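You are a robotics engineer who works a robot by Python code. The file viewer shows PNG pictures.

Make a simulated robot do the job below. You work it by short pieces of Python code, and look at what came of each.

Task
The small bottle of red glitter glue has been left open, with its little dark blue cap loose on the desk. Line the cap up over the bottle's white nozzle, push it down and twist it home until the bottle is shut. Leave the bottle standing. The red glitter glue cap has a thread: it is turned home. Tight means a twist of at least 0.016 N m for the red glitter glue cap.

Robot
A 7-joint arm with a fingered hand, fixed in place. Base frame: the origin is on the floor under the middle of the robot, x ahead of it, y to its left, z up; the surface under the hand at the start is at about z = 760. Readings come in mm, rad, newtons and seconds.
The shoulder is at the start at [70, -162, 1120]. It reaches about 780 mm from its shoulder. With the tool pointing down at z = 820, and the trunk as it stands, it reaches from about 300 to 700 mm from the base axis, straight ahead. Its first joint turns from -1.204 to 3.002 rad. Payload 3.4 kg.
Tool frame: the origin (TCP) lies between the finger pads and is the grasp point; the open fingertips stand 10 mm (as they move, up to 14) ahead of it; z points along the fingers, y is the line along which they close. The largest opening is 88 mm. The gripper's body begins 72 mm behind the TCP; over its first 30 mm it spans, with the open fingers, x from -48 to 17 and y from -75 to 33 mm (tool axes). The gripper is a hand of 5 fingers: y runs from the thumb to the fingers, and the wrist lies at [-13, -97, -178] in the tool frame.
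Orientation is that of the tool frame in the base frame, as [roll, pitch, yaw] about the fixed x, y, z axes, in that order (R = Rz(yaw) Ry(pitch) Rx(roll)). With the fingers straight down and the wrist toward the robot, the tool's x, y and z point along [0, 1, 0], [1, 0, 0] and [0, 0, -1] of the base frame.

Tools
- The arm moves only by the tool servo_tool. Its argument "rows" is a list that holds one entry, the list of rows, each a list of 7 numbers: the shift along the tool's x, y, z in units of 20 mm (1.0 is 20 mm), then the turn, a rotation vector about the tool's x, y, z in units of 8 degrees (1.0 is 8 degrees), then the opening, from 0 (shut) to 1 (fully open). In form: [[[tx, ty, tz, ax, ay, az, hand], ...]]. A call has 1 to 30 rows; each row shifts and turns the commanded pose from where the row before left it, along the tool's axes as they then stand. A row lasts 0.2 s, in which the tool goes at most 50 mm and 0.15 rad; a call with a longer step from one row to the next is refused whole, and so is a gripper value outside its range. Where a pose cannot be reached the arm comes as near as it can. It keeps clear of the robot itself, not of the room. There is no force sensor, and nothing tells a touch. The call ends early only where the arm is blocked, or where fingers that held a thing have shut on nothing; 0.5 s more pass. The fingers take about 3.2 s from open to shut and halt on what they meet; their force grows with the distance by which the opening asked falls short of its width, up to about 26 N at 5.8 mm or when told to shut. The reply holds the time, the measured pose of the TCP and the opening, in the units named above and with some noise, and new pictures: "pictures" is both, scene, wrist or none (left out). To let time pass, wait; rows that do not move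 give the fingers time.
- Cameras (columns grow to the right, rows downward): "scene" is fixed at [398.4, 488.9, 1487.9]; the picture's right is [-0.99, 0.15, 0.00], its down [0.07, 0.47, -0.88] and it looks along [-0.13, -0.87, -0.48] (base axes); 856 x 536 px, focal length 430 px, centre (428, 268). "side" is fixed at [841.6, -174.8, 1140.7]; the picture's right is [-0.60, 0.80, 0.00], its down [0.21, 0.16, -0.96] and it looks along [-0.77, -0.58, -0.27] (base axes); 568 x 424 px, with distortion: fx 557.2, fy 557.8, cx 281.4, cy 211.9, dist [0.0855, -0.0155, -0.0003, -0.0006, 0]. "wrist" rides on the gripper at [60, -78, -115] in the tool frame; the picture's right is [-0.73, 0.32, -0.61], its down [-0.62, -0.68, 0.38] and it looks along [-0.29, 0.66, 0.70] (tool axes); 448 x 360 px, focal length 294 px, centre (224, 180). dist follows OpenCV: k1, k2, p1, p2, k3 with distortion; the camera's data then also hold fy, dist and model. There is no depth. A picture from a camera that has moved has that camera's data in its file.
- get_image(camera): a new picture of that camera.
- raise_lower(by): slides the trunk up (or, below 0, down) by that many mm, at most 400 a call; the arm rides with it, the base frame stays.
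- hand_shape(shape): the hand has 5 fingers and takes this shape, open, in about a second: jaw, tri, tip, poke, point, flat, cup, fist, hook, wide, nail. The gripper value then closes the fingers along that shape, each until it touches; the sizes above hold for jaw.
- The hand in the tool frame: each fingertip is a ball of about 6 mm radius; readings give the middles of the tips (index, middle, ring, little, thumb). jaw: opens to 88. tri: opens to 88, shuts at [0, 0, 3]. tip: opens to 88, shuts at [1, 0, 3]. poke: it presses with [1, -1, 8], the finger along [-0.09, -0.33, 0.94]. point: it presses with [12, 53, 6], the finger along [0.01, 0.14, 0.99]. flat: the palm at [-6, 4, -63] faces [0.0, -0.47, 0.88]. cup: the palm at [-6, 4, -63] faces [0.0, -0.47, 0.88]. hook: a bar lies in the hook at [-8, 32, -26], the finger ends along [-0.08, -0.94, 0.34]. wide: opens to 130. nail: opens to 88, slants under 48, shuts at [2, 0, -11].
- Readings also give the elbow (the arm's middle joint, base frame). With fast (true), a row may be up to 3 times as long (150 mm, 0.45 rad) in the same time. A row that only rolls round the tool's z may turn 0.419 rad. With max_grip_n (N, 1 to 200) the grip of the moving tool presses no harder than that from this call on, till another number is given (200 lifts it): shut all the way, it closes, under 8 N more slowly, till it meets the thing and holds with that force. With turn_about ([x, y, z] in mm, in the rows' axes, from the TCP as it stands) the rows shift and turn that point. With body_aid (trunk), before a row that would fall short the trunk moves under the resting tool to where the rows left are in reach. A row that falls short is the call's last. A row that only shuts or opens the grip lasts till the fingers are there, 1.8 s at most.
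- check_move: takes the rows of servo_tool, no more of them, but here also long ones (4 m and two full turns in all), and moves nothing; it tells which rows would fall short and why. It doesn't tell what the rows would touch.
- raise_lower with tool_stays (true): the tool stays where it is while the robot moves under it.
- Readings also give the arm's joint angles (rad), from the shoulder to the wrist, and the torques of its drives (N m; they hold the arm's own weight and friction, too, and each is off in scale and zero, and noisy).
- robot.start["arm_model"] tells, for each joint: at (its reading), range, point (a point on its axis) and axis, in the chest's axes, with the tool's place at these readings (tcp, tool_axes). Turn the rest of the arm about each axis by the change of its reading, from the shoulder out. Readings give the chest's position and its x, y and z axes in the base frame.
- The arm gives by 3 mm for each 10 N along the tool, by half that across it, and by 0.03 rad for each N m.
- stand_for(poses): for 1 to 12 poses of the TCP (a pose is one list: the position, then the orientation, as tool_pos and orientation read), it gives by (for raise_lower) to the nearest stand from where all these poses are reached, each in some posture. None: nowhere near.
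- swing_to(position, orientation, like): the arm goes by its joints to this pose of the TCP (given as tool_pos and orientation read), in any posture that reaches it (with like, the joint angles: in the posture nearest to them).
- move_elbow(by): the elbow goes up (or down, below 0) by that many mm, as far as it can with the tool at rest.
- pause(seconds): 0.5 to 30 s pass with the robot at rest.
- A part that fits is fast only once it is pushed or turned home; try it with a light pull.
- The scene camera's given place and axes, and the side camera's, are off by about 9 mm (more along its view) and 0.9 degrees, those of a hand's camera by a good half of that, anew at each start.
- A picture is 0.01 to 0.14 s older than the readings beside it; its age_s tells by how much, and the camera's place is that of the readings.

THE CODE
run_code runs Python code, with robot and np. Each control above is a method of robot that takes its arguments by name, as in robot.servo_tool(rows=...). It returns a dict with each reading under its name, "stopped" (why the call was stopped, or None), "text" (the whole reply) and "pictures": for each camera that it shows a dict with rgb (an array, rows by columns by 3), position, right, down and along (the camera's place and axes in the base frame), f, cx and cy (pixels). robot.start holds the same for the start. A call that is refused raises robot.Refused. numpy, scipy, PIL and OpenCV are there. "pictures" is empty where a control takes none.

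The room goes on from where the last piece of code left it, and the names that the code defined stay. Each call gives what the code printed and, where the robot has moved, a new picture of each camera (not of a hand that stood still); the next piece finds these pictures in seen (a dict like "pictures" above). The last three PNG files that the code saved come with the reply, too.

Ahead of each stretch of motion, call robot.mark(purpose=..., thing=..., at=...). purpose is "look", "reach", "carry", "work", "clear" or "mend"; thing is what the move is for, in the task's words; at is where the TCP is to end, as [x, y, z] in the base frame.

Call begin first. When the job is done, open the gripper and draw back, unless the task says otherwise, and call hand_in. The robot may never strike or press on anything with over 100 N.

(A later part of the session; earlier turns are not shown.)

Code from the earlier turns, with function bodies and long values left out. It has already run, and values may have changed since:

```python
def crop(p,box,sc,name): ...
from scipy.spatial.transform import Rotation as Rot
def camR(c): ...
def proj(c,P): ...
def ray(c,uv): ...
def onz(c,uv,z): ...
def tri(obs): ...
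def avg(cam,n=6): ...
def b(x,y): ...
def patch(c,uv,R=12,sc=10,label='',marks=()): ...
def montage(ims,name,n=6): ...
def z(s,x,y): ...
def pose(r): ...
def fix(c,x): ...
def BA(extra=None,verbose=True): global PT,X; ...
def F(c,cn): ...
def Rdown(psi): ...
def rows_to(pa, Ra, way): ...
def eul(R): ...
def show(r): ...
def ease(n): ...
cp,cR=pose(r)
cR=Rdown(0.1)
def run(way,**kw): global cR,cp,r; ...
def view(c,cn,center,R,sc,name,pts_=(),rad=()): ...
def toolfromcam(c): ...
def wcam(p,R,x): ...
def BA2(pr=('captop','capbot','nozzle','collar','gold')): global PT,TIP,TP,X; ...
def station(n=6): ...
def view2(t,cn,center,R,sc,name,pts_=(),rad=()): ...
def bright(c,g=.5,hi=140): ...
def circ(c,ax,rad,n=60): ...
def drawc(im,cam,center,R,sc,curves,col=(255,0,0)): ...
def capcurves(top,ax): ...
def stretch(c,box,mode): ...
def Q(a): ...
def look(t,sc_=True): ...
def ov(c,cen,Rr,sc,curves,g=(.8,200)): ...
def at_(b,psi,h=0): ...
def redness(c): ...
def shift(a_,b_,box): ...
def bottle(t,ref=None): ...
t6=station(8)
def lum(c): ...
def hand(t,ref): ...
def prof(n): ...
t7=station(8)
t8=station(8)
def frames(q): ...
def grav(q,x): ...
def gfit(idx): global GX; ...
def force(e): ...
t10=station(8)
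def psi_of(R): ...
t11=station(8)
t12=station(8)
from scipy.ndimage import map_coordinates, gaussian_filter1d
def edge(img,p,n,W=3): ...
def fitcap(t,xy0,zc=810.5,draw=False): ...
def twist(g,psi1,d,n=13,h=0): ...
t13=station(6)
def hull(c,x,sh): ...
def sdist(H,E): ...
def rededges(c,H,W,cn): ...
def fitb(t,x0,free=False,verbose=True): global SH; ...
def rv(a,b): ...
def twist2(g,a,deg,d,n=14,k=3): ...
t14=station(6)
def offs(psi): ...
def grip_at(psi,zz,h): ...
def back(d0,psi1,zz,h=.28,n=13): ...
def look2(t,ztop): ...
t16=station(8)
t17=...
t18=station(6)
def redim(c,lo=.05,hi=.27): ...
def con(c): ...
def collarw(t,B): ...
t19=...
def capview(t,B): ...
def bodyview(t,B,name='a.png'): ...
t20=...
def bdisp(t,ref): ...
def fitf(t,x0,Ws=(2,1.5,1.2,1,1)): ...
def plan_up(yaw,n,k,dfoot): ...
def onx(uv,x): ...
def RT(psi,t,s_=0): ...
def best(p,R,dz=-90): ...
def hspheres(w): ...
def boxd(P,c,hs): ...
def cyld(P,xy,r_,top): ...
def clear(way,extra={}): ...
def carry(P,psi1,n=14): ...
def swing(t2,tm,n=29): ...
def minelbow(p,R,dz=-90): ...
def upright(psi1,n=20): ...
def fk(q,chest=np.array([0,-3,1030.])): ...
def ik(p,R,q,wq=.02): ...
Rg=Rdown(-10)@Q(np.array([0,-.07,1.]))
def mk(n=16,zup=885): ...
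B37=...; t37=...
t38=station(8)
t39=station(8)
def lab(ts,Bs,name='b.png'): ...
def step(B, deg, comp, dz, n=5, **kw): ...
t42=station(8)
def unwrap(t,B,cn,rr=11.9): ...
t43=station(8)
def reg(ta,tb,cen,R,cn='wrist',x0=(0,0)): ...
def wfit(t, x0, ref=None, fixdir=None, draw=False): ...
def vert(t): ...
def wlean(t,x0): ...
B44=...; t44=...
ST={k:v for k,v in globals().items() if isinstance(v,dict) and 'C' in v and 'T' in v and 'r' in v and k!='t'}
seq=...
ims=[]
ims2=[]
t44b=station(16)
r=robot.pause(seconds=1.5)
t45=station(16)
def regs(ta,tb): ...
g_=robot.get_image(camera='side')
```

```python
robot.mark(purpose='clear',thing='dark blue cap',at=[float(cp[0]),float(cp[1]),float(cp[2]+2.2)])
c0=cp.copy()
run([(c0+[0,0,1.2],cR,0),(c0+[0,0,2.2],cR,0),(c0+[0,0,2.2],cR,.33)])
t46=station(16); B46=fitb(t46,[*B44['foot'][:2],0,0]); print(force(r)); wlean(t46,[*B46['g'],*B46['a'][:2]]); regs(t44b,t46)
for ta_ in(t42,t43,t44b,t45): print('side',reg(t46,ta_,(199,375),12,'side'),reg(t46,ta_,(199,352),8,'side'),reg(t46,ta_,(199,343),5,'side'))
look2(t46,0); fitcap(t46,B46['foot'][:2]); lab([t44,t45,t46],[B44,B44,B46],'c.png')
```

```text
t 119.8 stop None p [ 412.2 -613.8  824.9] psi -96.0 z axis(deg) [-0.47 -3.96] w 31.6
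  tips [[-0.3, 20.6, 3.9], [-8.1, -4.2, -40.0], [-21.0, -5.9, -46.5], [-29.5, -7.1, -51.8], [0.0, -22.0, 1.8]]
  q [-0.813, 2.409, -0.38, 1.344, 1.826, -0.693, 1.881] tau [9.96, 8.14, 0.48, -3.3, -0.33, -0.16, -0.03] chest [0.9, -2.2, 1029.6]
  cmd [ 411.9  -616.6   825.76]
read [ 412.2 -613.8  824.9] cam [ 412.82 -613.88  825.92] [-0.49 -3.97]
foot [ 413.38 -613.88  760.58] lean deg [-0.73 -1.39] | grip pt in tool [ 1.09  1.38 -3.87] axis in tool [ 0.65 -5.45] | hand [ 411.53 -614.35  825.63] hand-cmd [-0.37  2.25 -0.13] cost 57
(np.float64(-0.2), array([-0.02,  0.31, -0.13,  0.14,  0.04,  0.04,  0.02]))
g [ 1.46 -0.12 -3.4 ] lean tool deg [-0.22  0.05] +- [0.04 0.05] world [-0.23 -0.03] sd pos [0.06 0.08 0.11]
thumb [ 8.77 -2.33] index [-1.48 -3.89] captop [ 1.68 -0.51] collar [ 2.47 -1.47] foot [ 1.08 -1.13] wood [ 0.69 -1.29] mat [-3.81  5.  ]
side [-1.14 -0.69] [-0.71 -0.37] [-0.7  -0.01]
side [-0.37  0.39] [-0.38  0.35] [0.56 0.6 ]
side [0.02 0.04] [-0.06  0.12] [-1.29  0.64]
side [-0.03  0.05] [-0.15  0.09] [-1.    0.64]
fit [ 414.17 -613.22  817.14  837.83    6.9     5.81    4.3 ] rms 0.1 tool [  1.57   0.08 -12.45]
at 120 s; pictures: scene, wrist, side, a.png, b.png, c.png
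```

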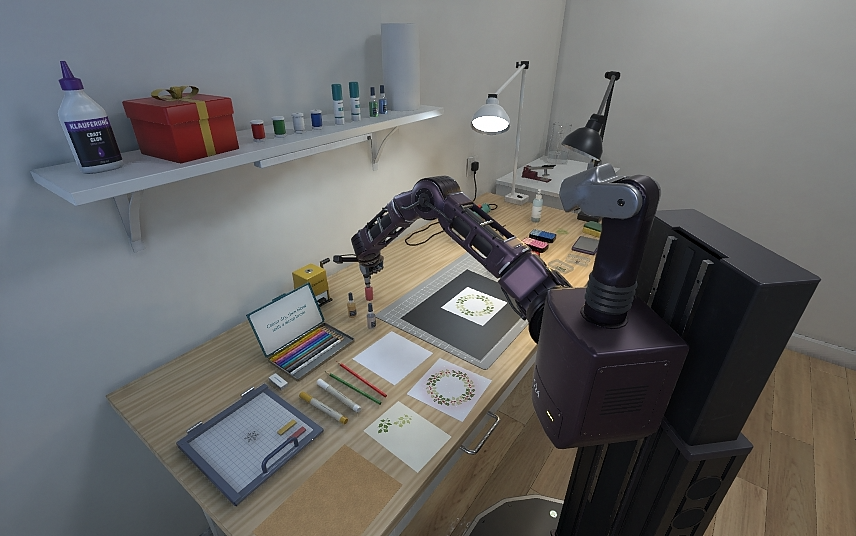

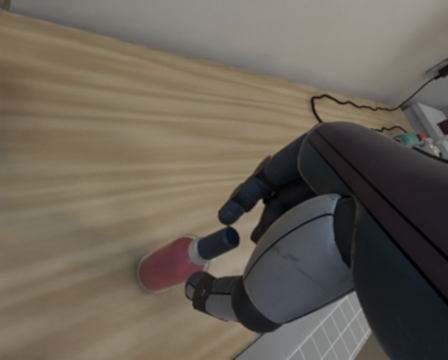

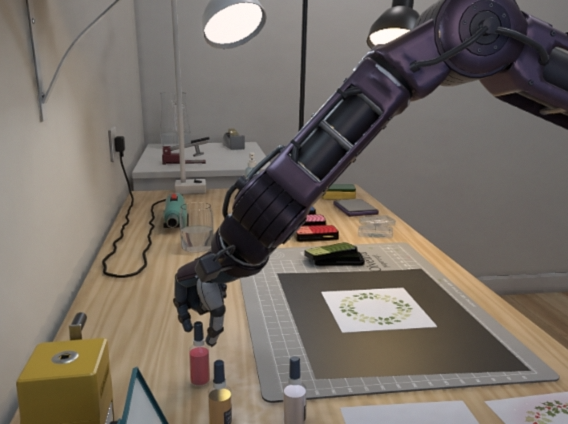

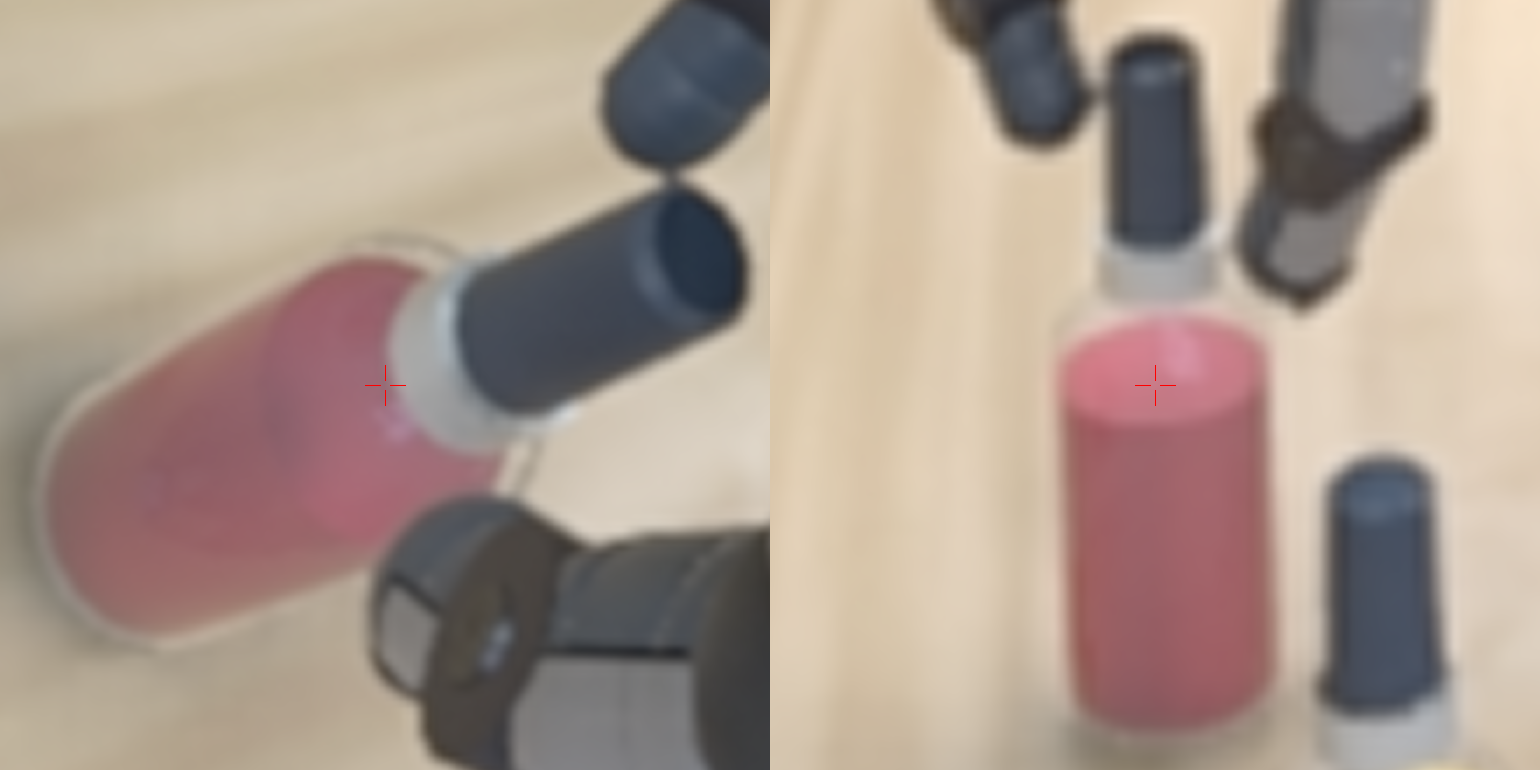

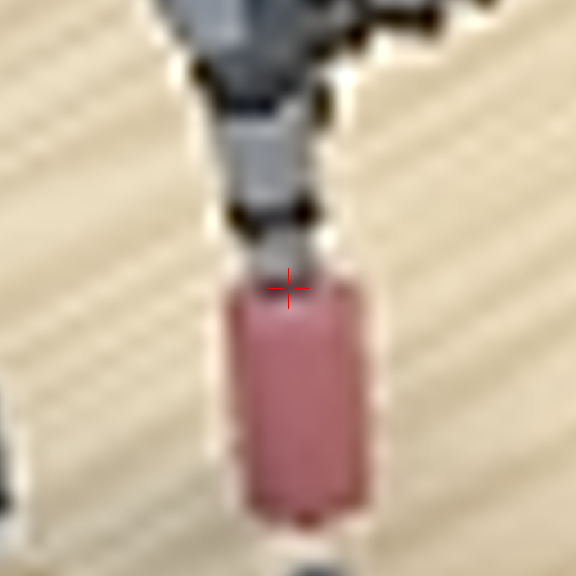

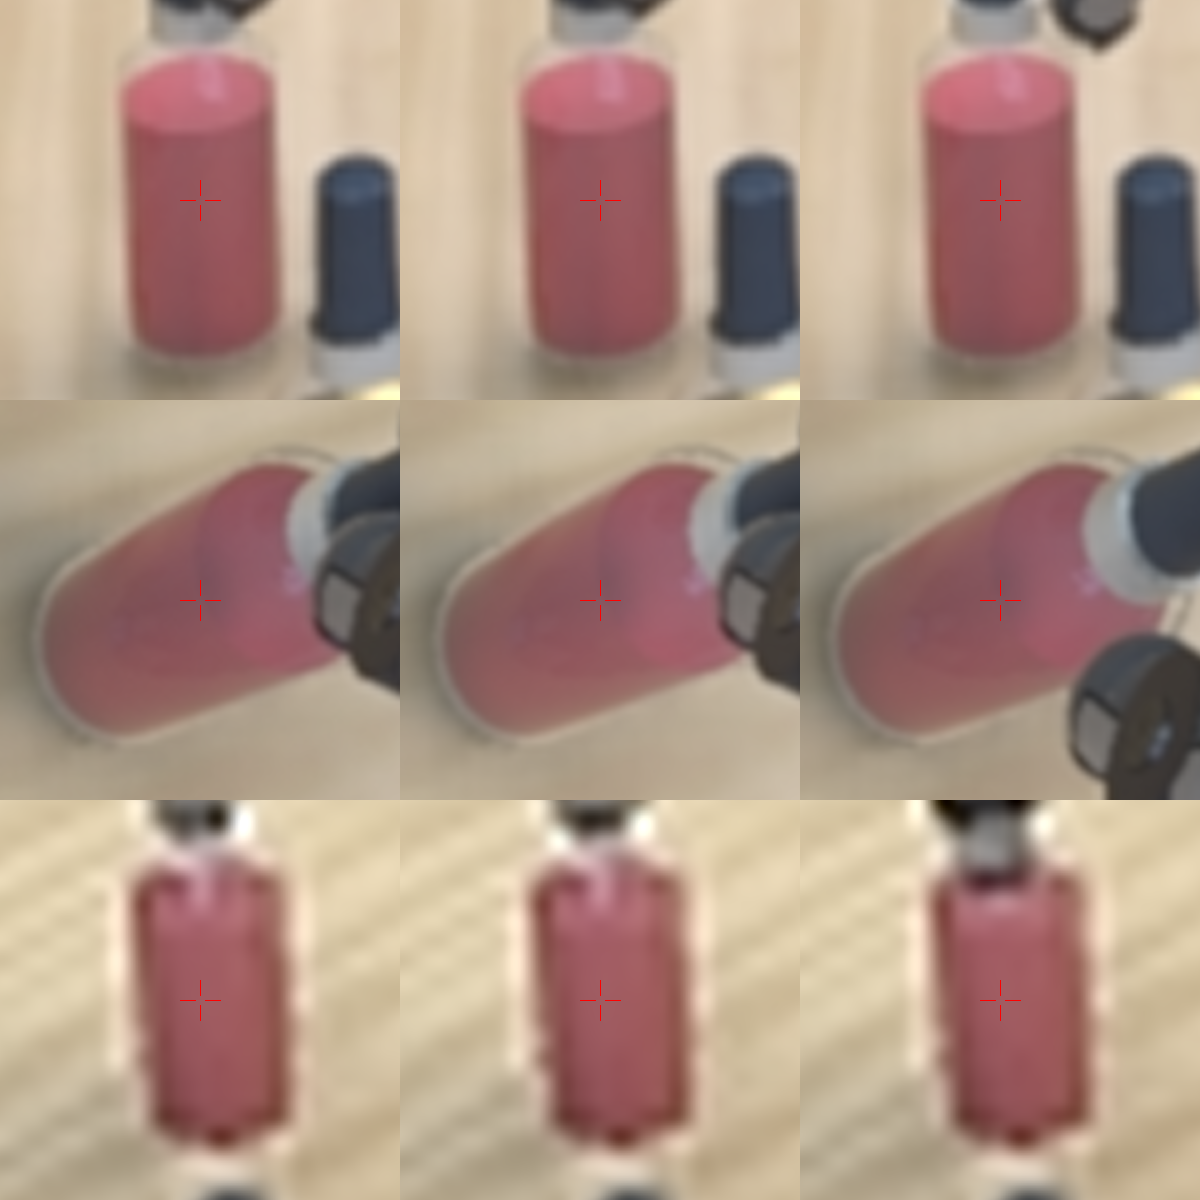

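```python
BX=np.array([413.3,-614.1]); p1=np.r_[BX+[.55,-1.25],872.]
ps0=-96.; Rtilt=Q(np.array([0,-.07,1.])); n=13
zs=[836,853,864,870]+[872]*9; v=np.array([.1,.5,.9,1,1,1,1,1,1,1,1,1,.5]); U=np.cumsum(v)/v.sum()
way=[(np.r_[cp[:2]+(p1[:2]-cp[:2])*u,z],Rdown(ps0+(-10-ps0)*u)@Rtilt,.6) for u,z in zip(U,zs)]
steps=[round(float(np.linalg.norm(row[3:6])*8),1) for row in rows_to(cp,cR,way)[0]]; txt=robot.check_move(rows=rows_to(cp,cR,way))['text']; print(steps,txt,clear(way))
if txt.startswith('every') and max(steps)<8.5:
    robot.mark(purpose='clear',thing='dark blue cap',at=[float(x) for x in p1])
    run(way)
    t47=station(16); B47=fitb(t47,[*BX,0,0]); i1=fitcap(t37,[412.5,-619.2]); i2=fitcap(t47,BX); print(collarw(t37,B37)); print(collarw(t47,B47))
    montage([patch(bright(t_['C']['wrist'],.8,170),(150,280),R=48,sc=8) for t_ in(t37,t47)],'a.png',2)
    montage([unwrap(t_,B_,'wrist') for t_,B_ in[(t37,B37),(t47,B47)]],'b.png',1)
```

```text
[0.8, 3.9, 7.0, 7.8, 7.8, 7.8, 7.8, 7.8, 7.8, 7.8, 7.8, 7.8, 3.9] every row is in reach
fingertips at the last pose, as now bent (base frame): [[434.0, -617.0, 871.0], [406.0, -619.0, 912.0], [402.0, -633.0, 919.0], [398.0, -641.0, 924.0], [392.0, -610.0, 869.0]] {'gold': 46, 'silver': 83, 'sharp': 65, 'crank': 67, 'lid': 63, 'wall': 139, 'desk': 74, 'ink': 342}
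t 123.0 stop None p [ 414.8 -613.1  872. ] psi -10.0 z axis(deg) [ 4.22 -0.68] w 51.0
  tips [[-0.4, 31.9, 3.5], [-6.7, -4.7, -39.6], [-20.9, -6.1, -46.0], [-29.5, -7.1, -51.8], [0.1, -33.1, 1.0]]
  q [0.335, 1.742, -0.548, 1.223, 2.047, -0.747, -0.387] tau [4.07, 14.15, 5.22, -0.99, 0.02, 0.36, 0.02] chest [0.2, -1.5, 1029.5]
  cmd [ 413.85 -615.35  872.  ]
read [ 414.8 -613.1  872. ] cam [ 414.63 -612.97  872.13] [ 4.21 -0.88]
foot [ 413.21 -614.36  760.44] lean deg [-0.59 -0.43] | grip pt in tool [-1.67 -4.83 42.22] axis in tool [ 0.56 -3.78] | hand [ 414.42 -613.49  871.9 ] hand-cmd [ 0.57  1.86 -0.1 ] cost 47
fit [ 411.4  -619.26  817.6   838.63    6.9     5.89    4.3 ] rms 0.1 tool [ 0.16 -3.49 33.12]
fit [ 412.89 -613.99  817.54  838.62    6.9     5.89    4.3 ] rms 0.1 tool [-1.24 -4.12 33.23]
[ 73.  84.  98. 111. 123. 130. 133. 134. 133. 133. 132. 132. 133. 135.
 137. 140. 140. 137. 127. 110.  90.  71.  56.  48.]
[ 73.  84.  98. 112. 123. 129. 131. 132. 132. 132. 132. 132. 132. 134.
 136. 137. 137. 133. 123. 107.  89.  71.  58.  50.]
at 123 s; pictures: scene, wrist, side, a.png, b.png
```

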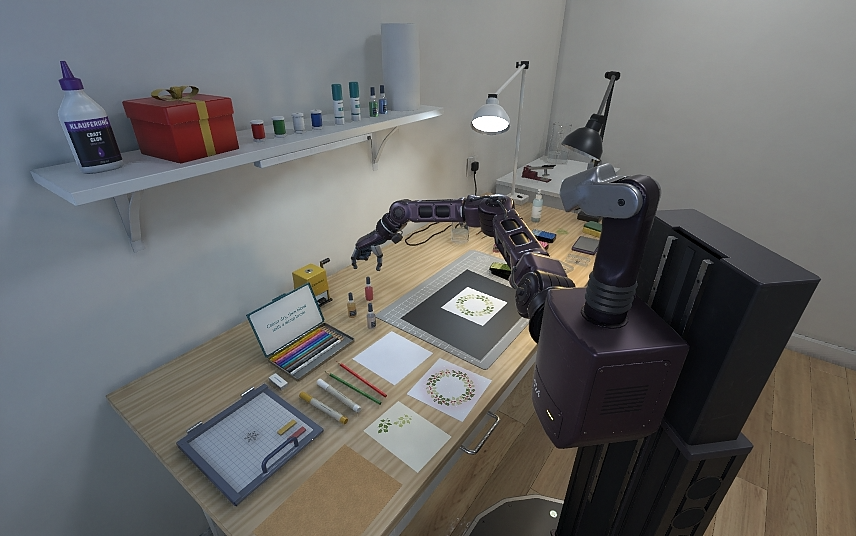

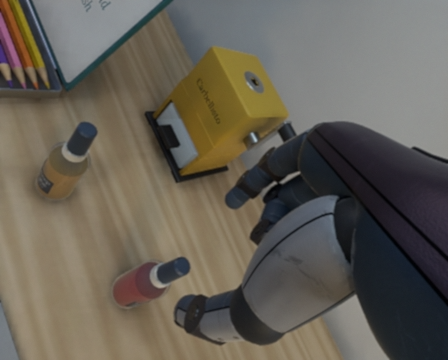

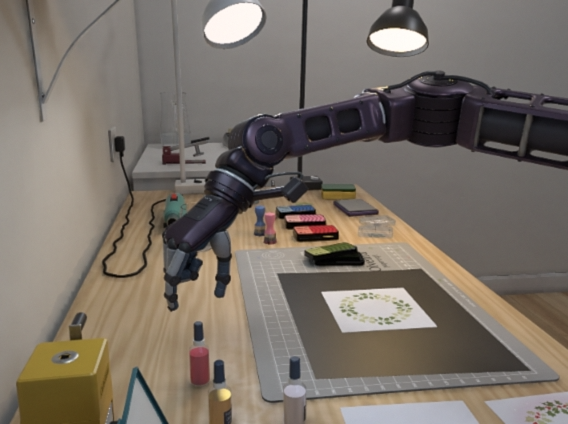

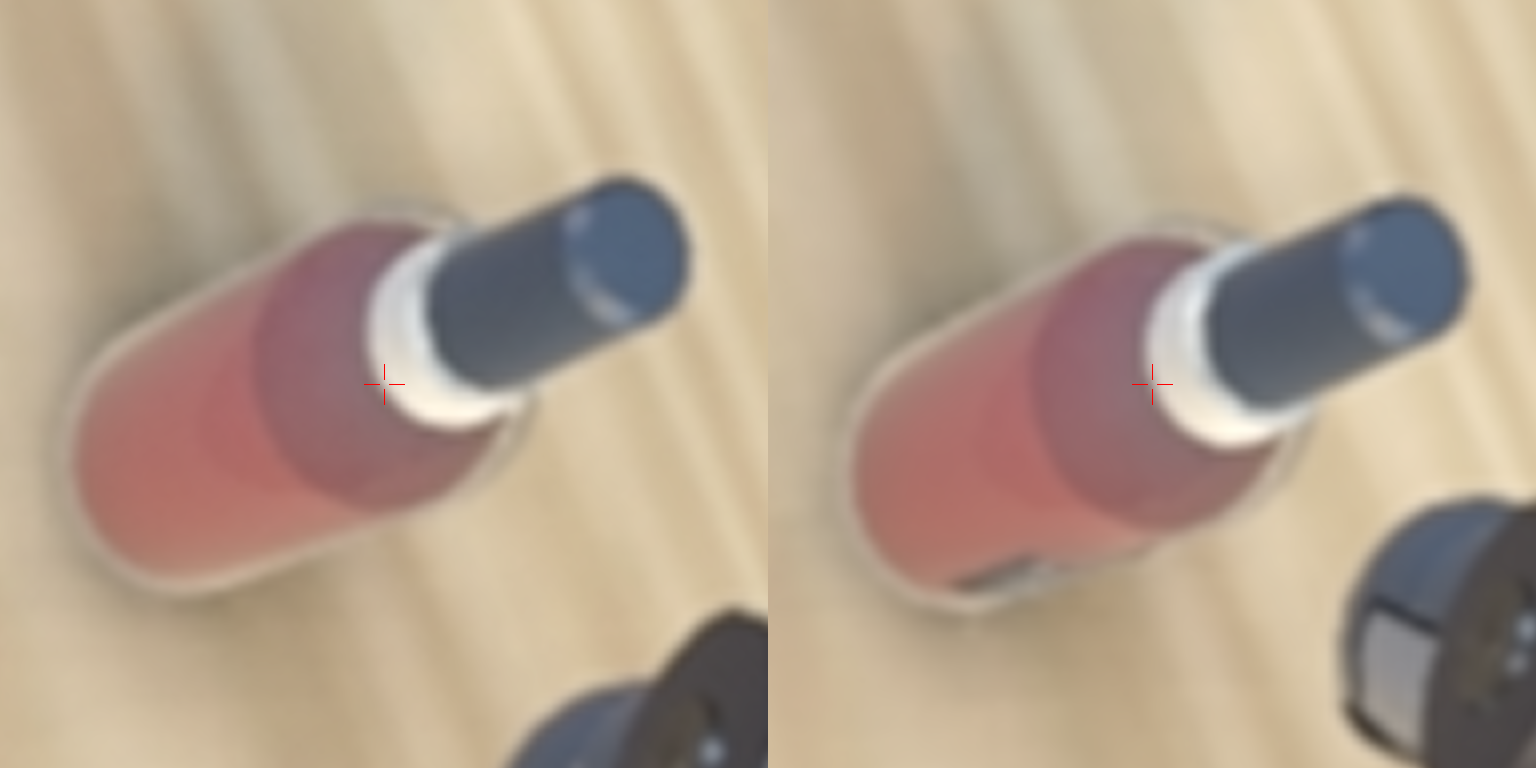

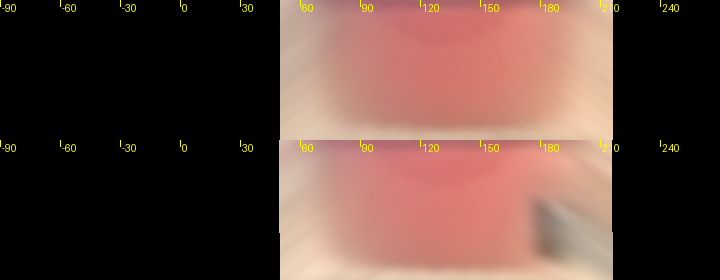

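```python
p2=np.array([412.15,-617.2,831.0])
robot.mark(purpose='reach',thing='dark blue cap',at=[float(x) for x in p2])
run([(cp+(p2-cp)*u,Rg,.25) for u in ease(7)])
t48=station(8); B48=fitb(t48,[*BX,0,0]); fitcap(t48,BX); x48,_,_=wlean(t48,[.5,-.5,2,*vert(t48)]); look2(t48,0); print(force(r))
```

```text
t 124.8 stop None p [ 412.  -614.7  831.2] psi -10.2 z axis(deg) [ 3.97 -0.77] w 19.8
  tips [[0.1, 17.6, 4.1], [-7.5, -3.4, -39.6], [-21.1, -6.4, -46.4], [-31.4, -6.9, -51.5], [0.2, -18.0, 2.8]]
  q [0.344, 1.698, -0.649, 1.211, 2.086, -0.653, -0.442] tau [5.23, 13.62, 4.85, -1.06, 0.12, 0.47, -0.05] chest [0.2, -1.5, 1029.5]
  cmd [ 412.15 -617.2   831.  ]
read [ 412.  -614.7  831.2] cam [ 411.57 -615.46  831.78] [ 4.13 -0.78]
foot [ 413.01 -614.69  760.39] lean deg [-0.05  0.5 ] | grip pt in tool [1.61 0.66 4.15] axis in tool [-0.43 -3.99] | hand [ 411.72 -615.51  833.49] hand-cmd [-0.43  1.69  2.49] cost 118
fit [ 412.02 -613.85  815.58  838.19    6.9     5.61    4.3 ] rms 0.2 tool [ 1.24  0.5  -6.68]
g [ 1.62 -0.27  1.54] lean tool deg [-0.17 -0.01] +- [0.06 0.06] world [-0.04 -0.16] sd pos [0.08 0.1  0.16]
(np.float64(-0.1), array([ 0.57, -0.51, -0.04, -0.02,  0.02,  0.04, -0.  ]))
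at 125 s; pictures: scene, wrist, side, a.png, b.png
```

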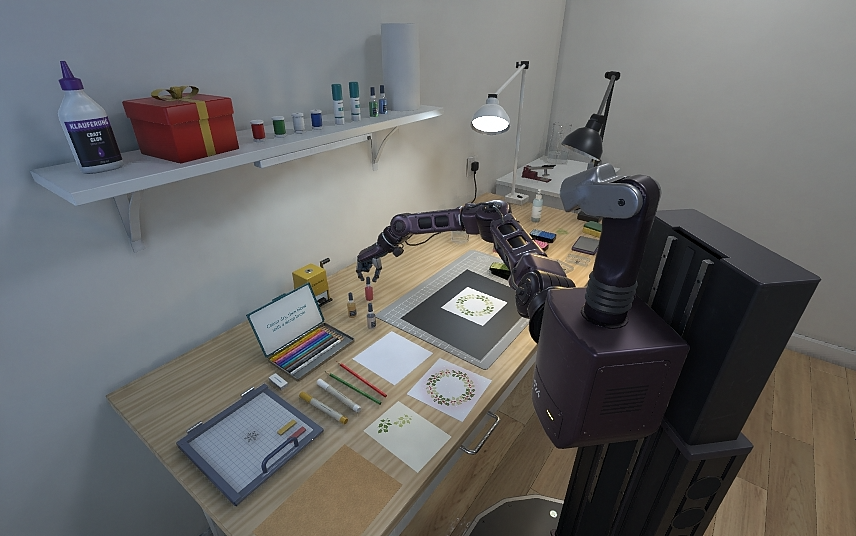

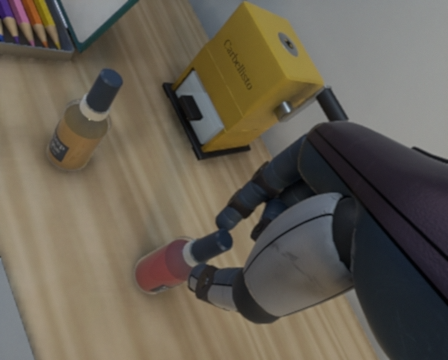

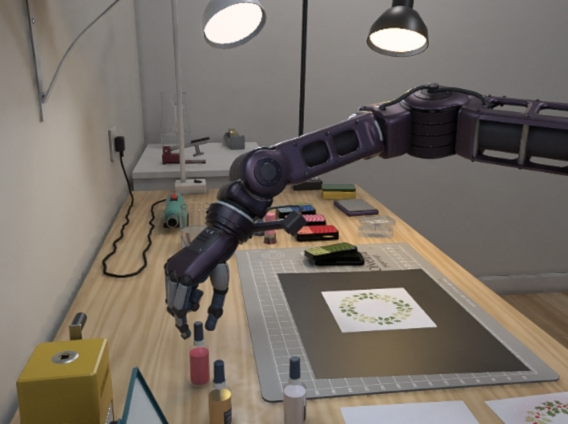

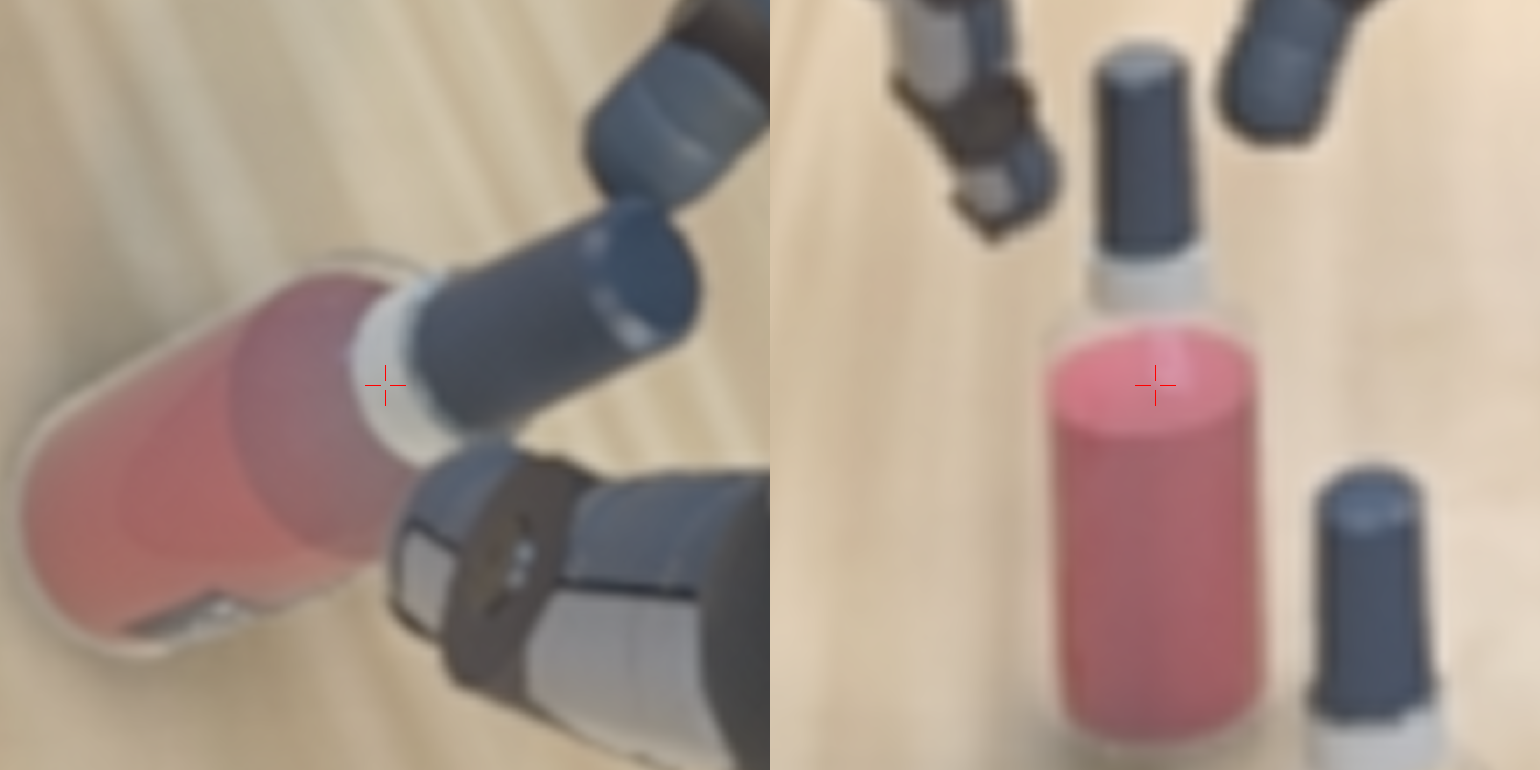

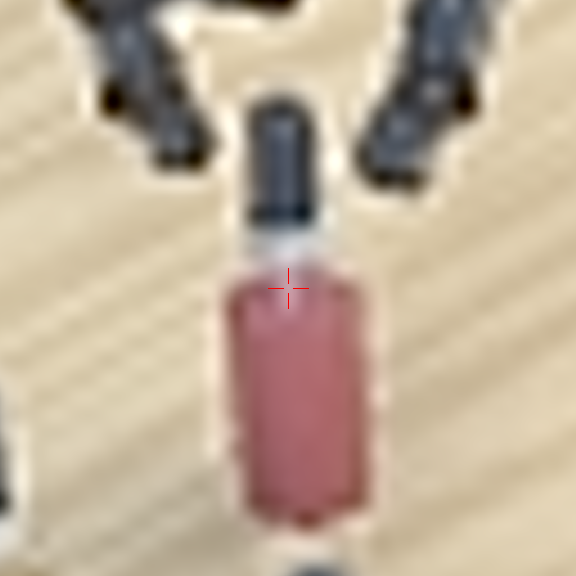

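```python
pg=cp+cR@np.array([.65,.2,0])+[0,0,-.6]
run([(pg,cR,0)]*7,max_grip_n=7.5)
t49=station(10); x49,l49,_=wlean(t49,[1,-.5,.5,*vert(t49)]); look2(t49,0); print(force(r)); regs(t39,t49)
```

```text
t 126.9 stop None p [ 412.  -614.9  829.5] psi -10.2 z axis(deg) [ 3.97 -0.77] w 5.1
  tips [[0.7, 7.1, 4.2], [-7.5, -1.9, -48.8], [-20.9, -5.8, -54.2], [-30.0, -6.0, -59.1], [-0.6, -11.4, 3.6]]
  q [0.342, 1.698, -0.649, 1.215, 2.082, -0.649, -0.438] tau [4.77, 14.06, 4.97, -0.9, 0.12, 0.42, -0.03] chest [0.2, -1.5, 1029.5]
  cmd [ 412.46 -616.59  830.41]
read [ 412.  -614.9  829.5] cam [ 413.   -613.84  831.86] [ 4.1  -0.86]
g [ 1.48 -1.29  0.7 ] lean tool deg [ 0.23 -0.13] +- [0.04 0.04] world [-0.08  0.25] sd pos [0.06 0.07 0.12]
(np.float64(-0.1), array([ 0.09, -0.09,  0.06,  0.15,  0.02, -0.02,  0.02]))
thumb [-0.59  0.52] index [-3.09  3.36] captop [-1.25  1.06] collar [-1.8   1.64] foot [-1.56 -0.31] wood [8.63 4.78] mat [4.95 2.58]
at 127 s; pictures: scene, wrist, side, a.png, b.png
```

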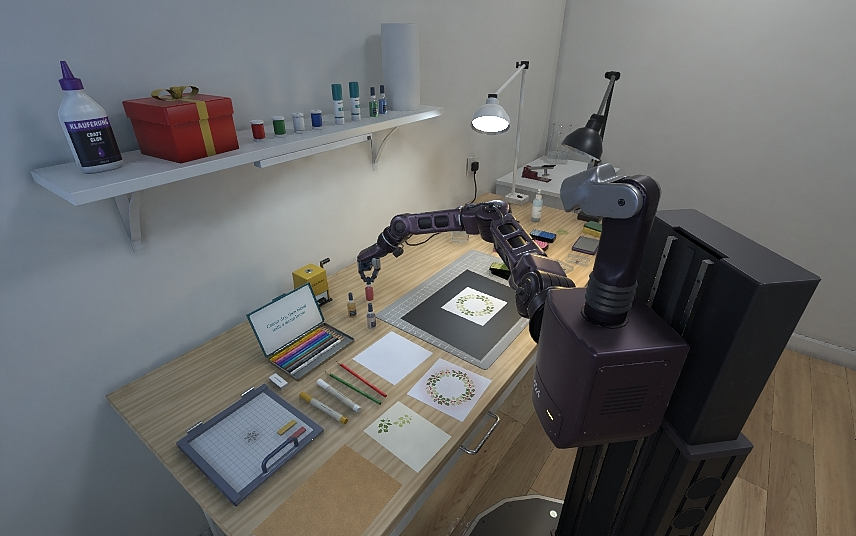

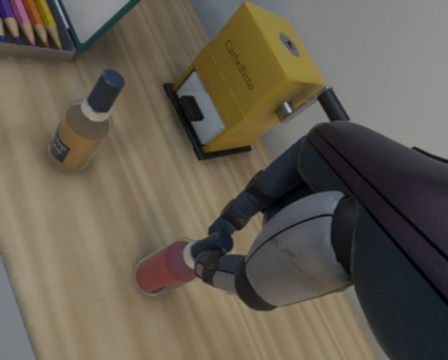

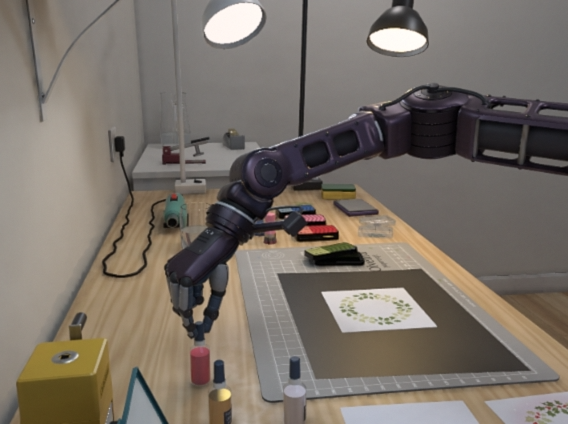

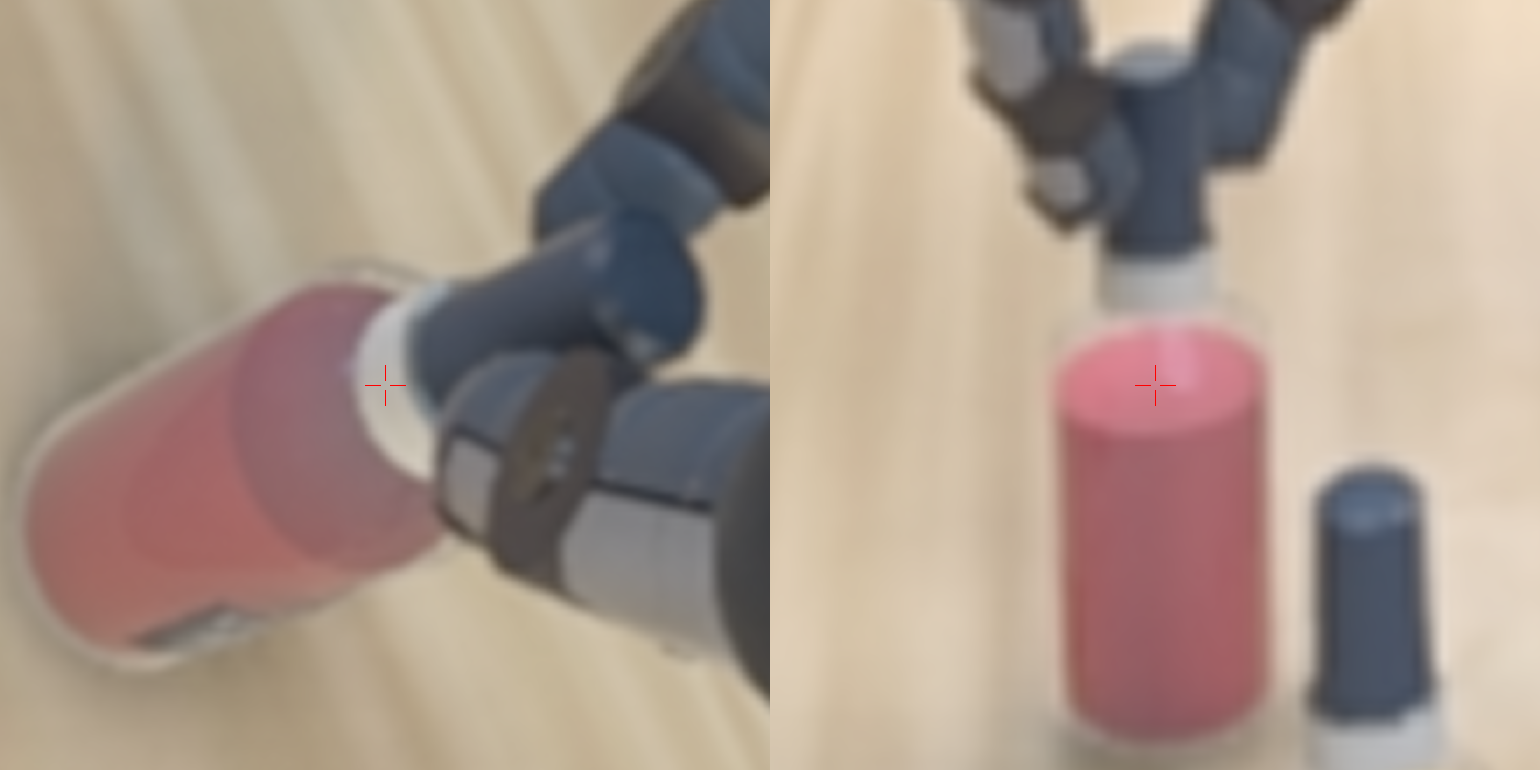

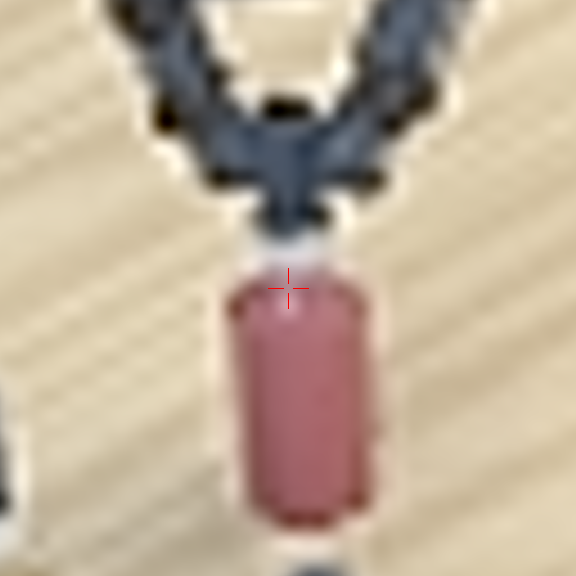

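```python
def stroke(g,angs,dzs,dxy=(0,0)):
    G0=cp+cR@g; way=[]
    for i,(a,dz) in enumerate(zip(angs,dzs)):
        R=Rot.from_rotvec([0,0,-np.radians(a)]).as_matrix()@cR; way.append((G0+np.r_[np.array(dxy)*min(1,(i+1)/2),dz]-R@g,R,0))
    return way
def labang(t,x):
    p,R=t['T']; c=t['C']['wrist']; up=-np.r_[x[3:5],1]; up/=np.linalg.norm(up); f0=x[:3]-69*up; e1=np.cross(up,[0,1.,0]); e1/=np.linalg.norm(e1); e2=np.cross(up,e1)
    A=np.arange(40,125,.25); rn=c['rgbf'][...,0]; pr=[]
    for h in np.arange(10,22):
        uv=proj(c,(f0+h*up+12*(np.outer(np.cos(np.radians(A)),e1)+np.outer(np.sin(np.radians(A)),e2)))@R.T+p); pr.append(map_coordinates(rn,[uv[:,1],uv[:,0]],order=3))
    return A[np.argmin(gaussian_filter1d(np.mean(pr,0),6,order=1,mode='nearest'))]
print(labang(t48,x48),labang(t49,x49))
way=stroke(np.array([1.3,-1.1,.5]),[0,3,10,18,26,34,41,45],[-1.8,-3.3,-4,-4.3,-4.5,-4.7,-4.8,-4.8],[.05,-.25])
txt=robot.check_move(rows=rows_to(cp,cR,way))['text']; print(txt)
if txt.startswith('every'):
    robot.mark(purpose='work',thing='dark blue cap: press and twist it tight',at=[float(x) for x in way[-1][0]])
    run(way)
    t50=station(10); B50=fitb(t50,[*BX,0,0]); x50,l50,_=wlean(t50,[*B50['g'],*B50['a'][:2]]); look2(t50,0); print(force(r),labang(t50,x50)); regs(t49,t50)
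```

```text
95.75 96.75
every row is in reach
fingertips at the last pose, as now bent (base frame): [[417.0, -621.0, 822.0], [402.0, -615.0, 875.0], [388.0, -619.0, 879.0], [381.0, -624.0, 884.0], [405.0, -606.0, 822.0]]
t 129.0 stop None p [ 411.7 -614.5  829.7] psi -54.7 z axis(deg) [ 2.5  -3.32] w 6.5
  tips [[0.9, 9.3, 3.3], [-6.9, -1.2, -50.0], [-21.0, -3.7, -54.9], [-31.3, -5.6, -59.2], [0.3, -10.4, 1.6]]
  q [-0.257, 1.958, -0.372, 1.497, 1.21, -0.602, 1.339] tau [4.64, 11.35, 2.37, -0.99, -0.09, -0.06, -0.03] chest [-0.1, -1.7, 1031.1]
  cmd [ 411.23 -617.    825.61]
read [ 411.7 -614.5  829.7] cam [ 411.13 -613.94  829.23] [ 2.4  -3.32]
foot [ 412.82 -613.48  760.38] lean deg [-0.4  -0.07] | grip pt in tool [ 1.06 -1.08 -0.54] axis in tool [ 0.29 -3.95] | hand [ 412.12 -615.1   828.92] hand-cmd [0.89 1.9  3.3 ] cost 35
g [ 1.49 -1.08 -1.04] lean tool deg [-0.14  0.21] +- [0.04 0.04] world [ 0.   -0.25] sd pos [0.06 0.07 0.11]
(np.float64(4.6), array([ 0.25,  0.25, -0.33,  0.29, -0.02,  0.02,  0.06])) 103.75
thumb [ 0.69 -0.18] index [-0.13 -0.35] captop [ 2.44 -1.35] collar [ 1.8 -1. ] foot [1.49 0.2 ] wood [-3.72 23.81] mat [ 4.68 -6.58]
at 129 s; pictures: scene, wrist, side, a.png, b.png
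```

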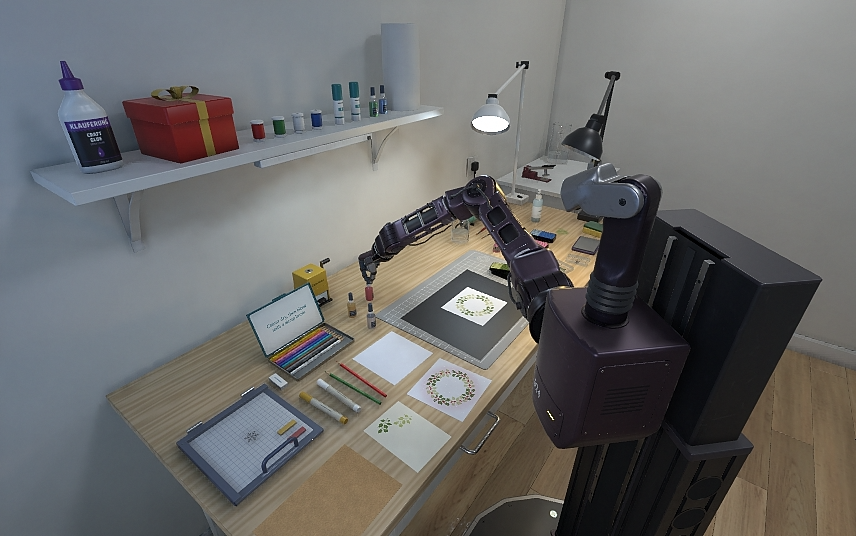

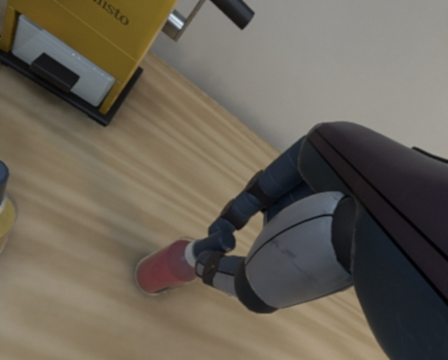

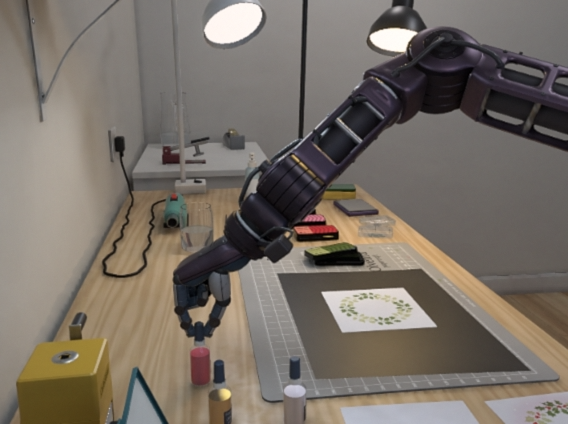

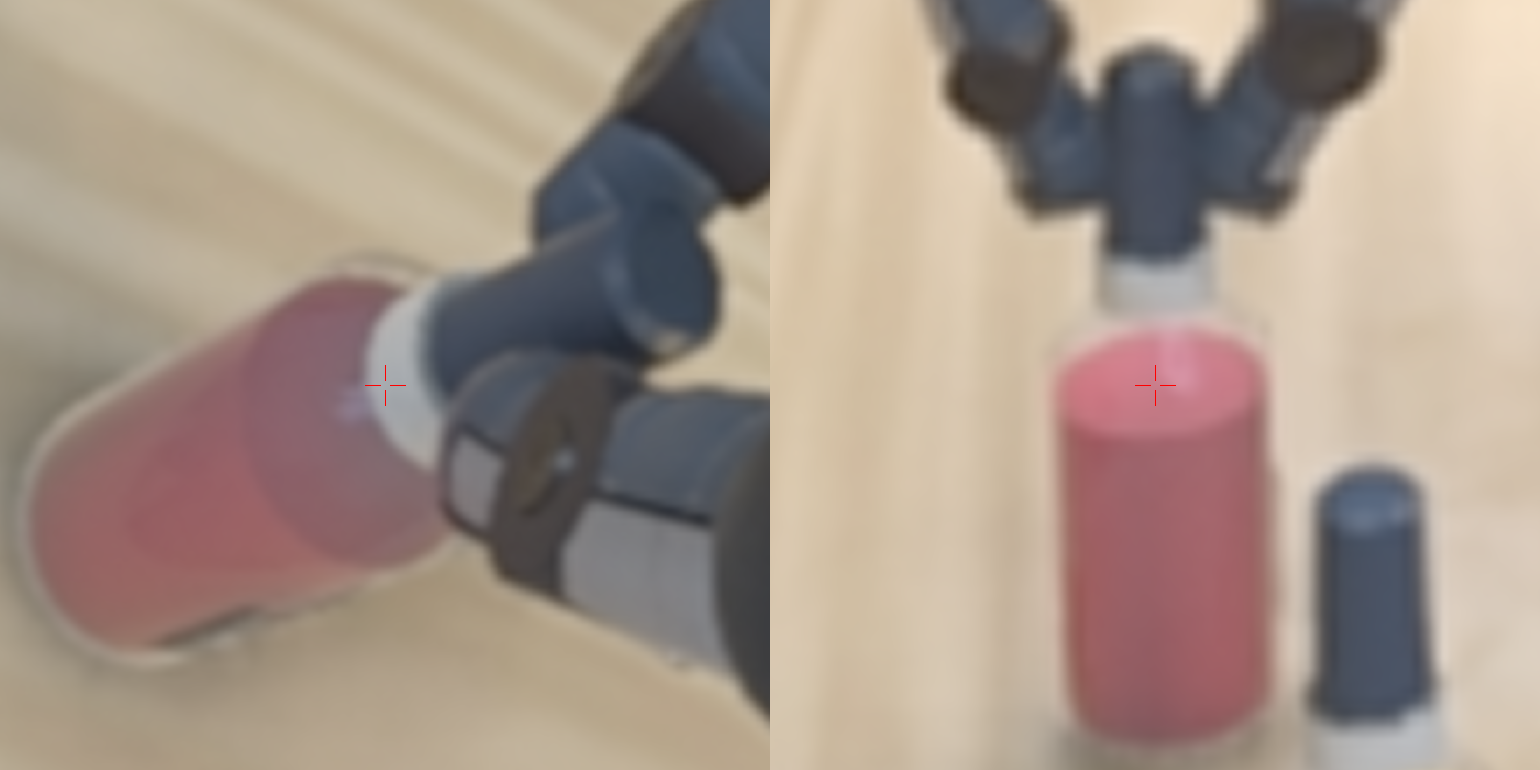

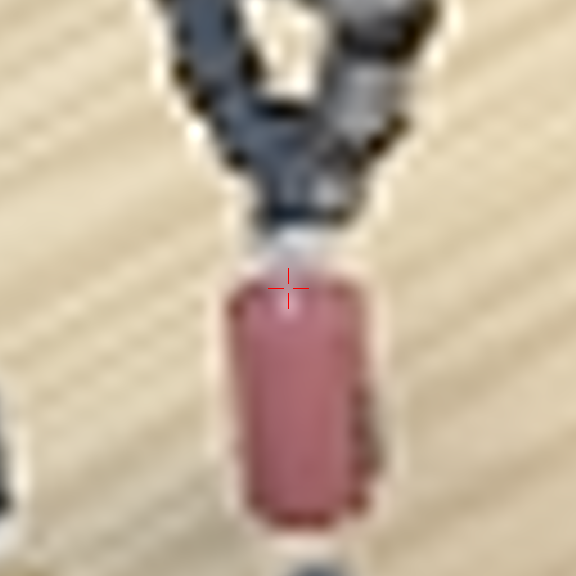

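```python
way=stroke(np.array([1.3,-1.1,-1.]),[0,0,0,0,0],[0,-.3,-1.,-1.7,-2.0])
run(way,max_grip_n=10.5)
t51=station(10); B51=fitb(t51,[*BX,0,0]); x51,l51,_=wlean(t51,[*B51['g'],*B51['a'][:2]]); look2(t51,0); print(force(r),labang(t51,x51)); regs(t50,t51)
```

```text
t 130.1 stop None p [ 411.5 -614.3  829.3] psi -54.7 z axis(deg) [ 2.61 -3.38] w 4.8
  tips [[2.1, 8.7, 3.4], [-6.9, -1.2, -50.0], [-21.0, -3.7, -54.9], [-31.3, -5.6, -59.2], [0.8, -9.9, 1.6]]
  q [-0.26, 1.955, -0.368, 1.497, 1.203, -0.604, 1.344] tau [3.15, 9.19, 2.44, -0.8, 0.04, -0.03, -0.05] chest [-0.5, -1.4, 1031.2]
  cmd [ 411.23 -617.    823.61]
read [ 411.5 -614.3  829.3] cam [ 410.99 -613.75  828.94] [ 2.45 -3.43]
foot [ 412.76 -613.24  760.44] lean deg [-0.44 -0.6 ] | grip pt in tool [ 0.82 -0.17 -0.85] axis in tool [ 0.62 -4.47] | hand [ 411.69 -614.62  828.61] hand-cmd [0.46 2.37 4.99] cost 61
g [ 2.15 -0.55 -1.34] lean tool deg [0.48 0.41] +- [0.05 0.05] world [ 0.63 -0.06] sd pos [0.07 0.09 0.14]
(np.float64(7.6), array([-0.24, -0.62,  0.54, -0.1 , -0.04,  0.15,  0.06])) 97.5
thumb [-1.27 -2.61] index [-1.82 -0.69] captop [-0.39 -1.88] collar [ 0.22 -1.02] foot [-0.24 -1.25] wood [ 0.11 -0.59] mat [ 0.37 -0.32]
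at 130 s; pictures: scene, wrist, side, a.png, b.png
```

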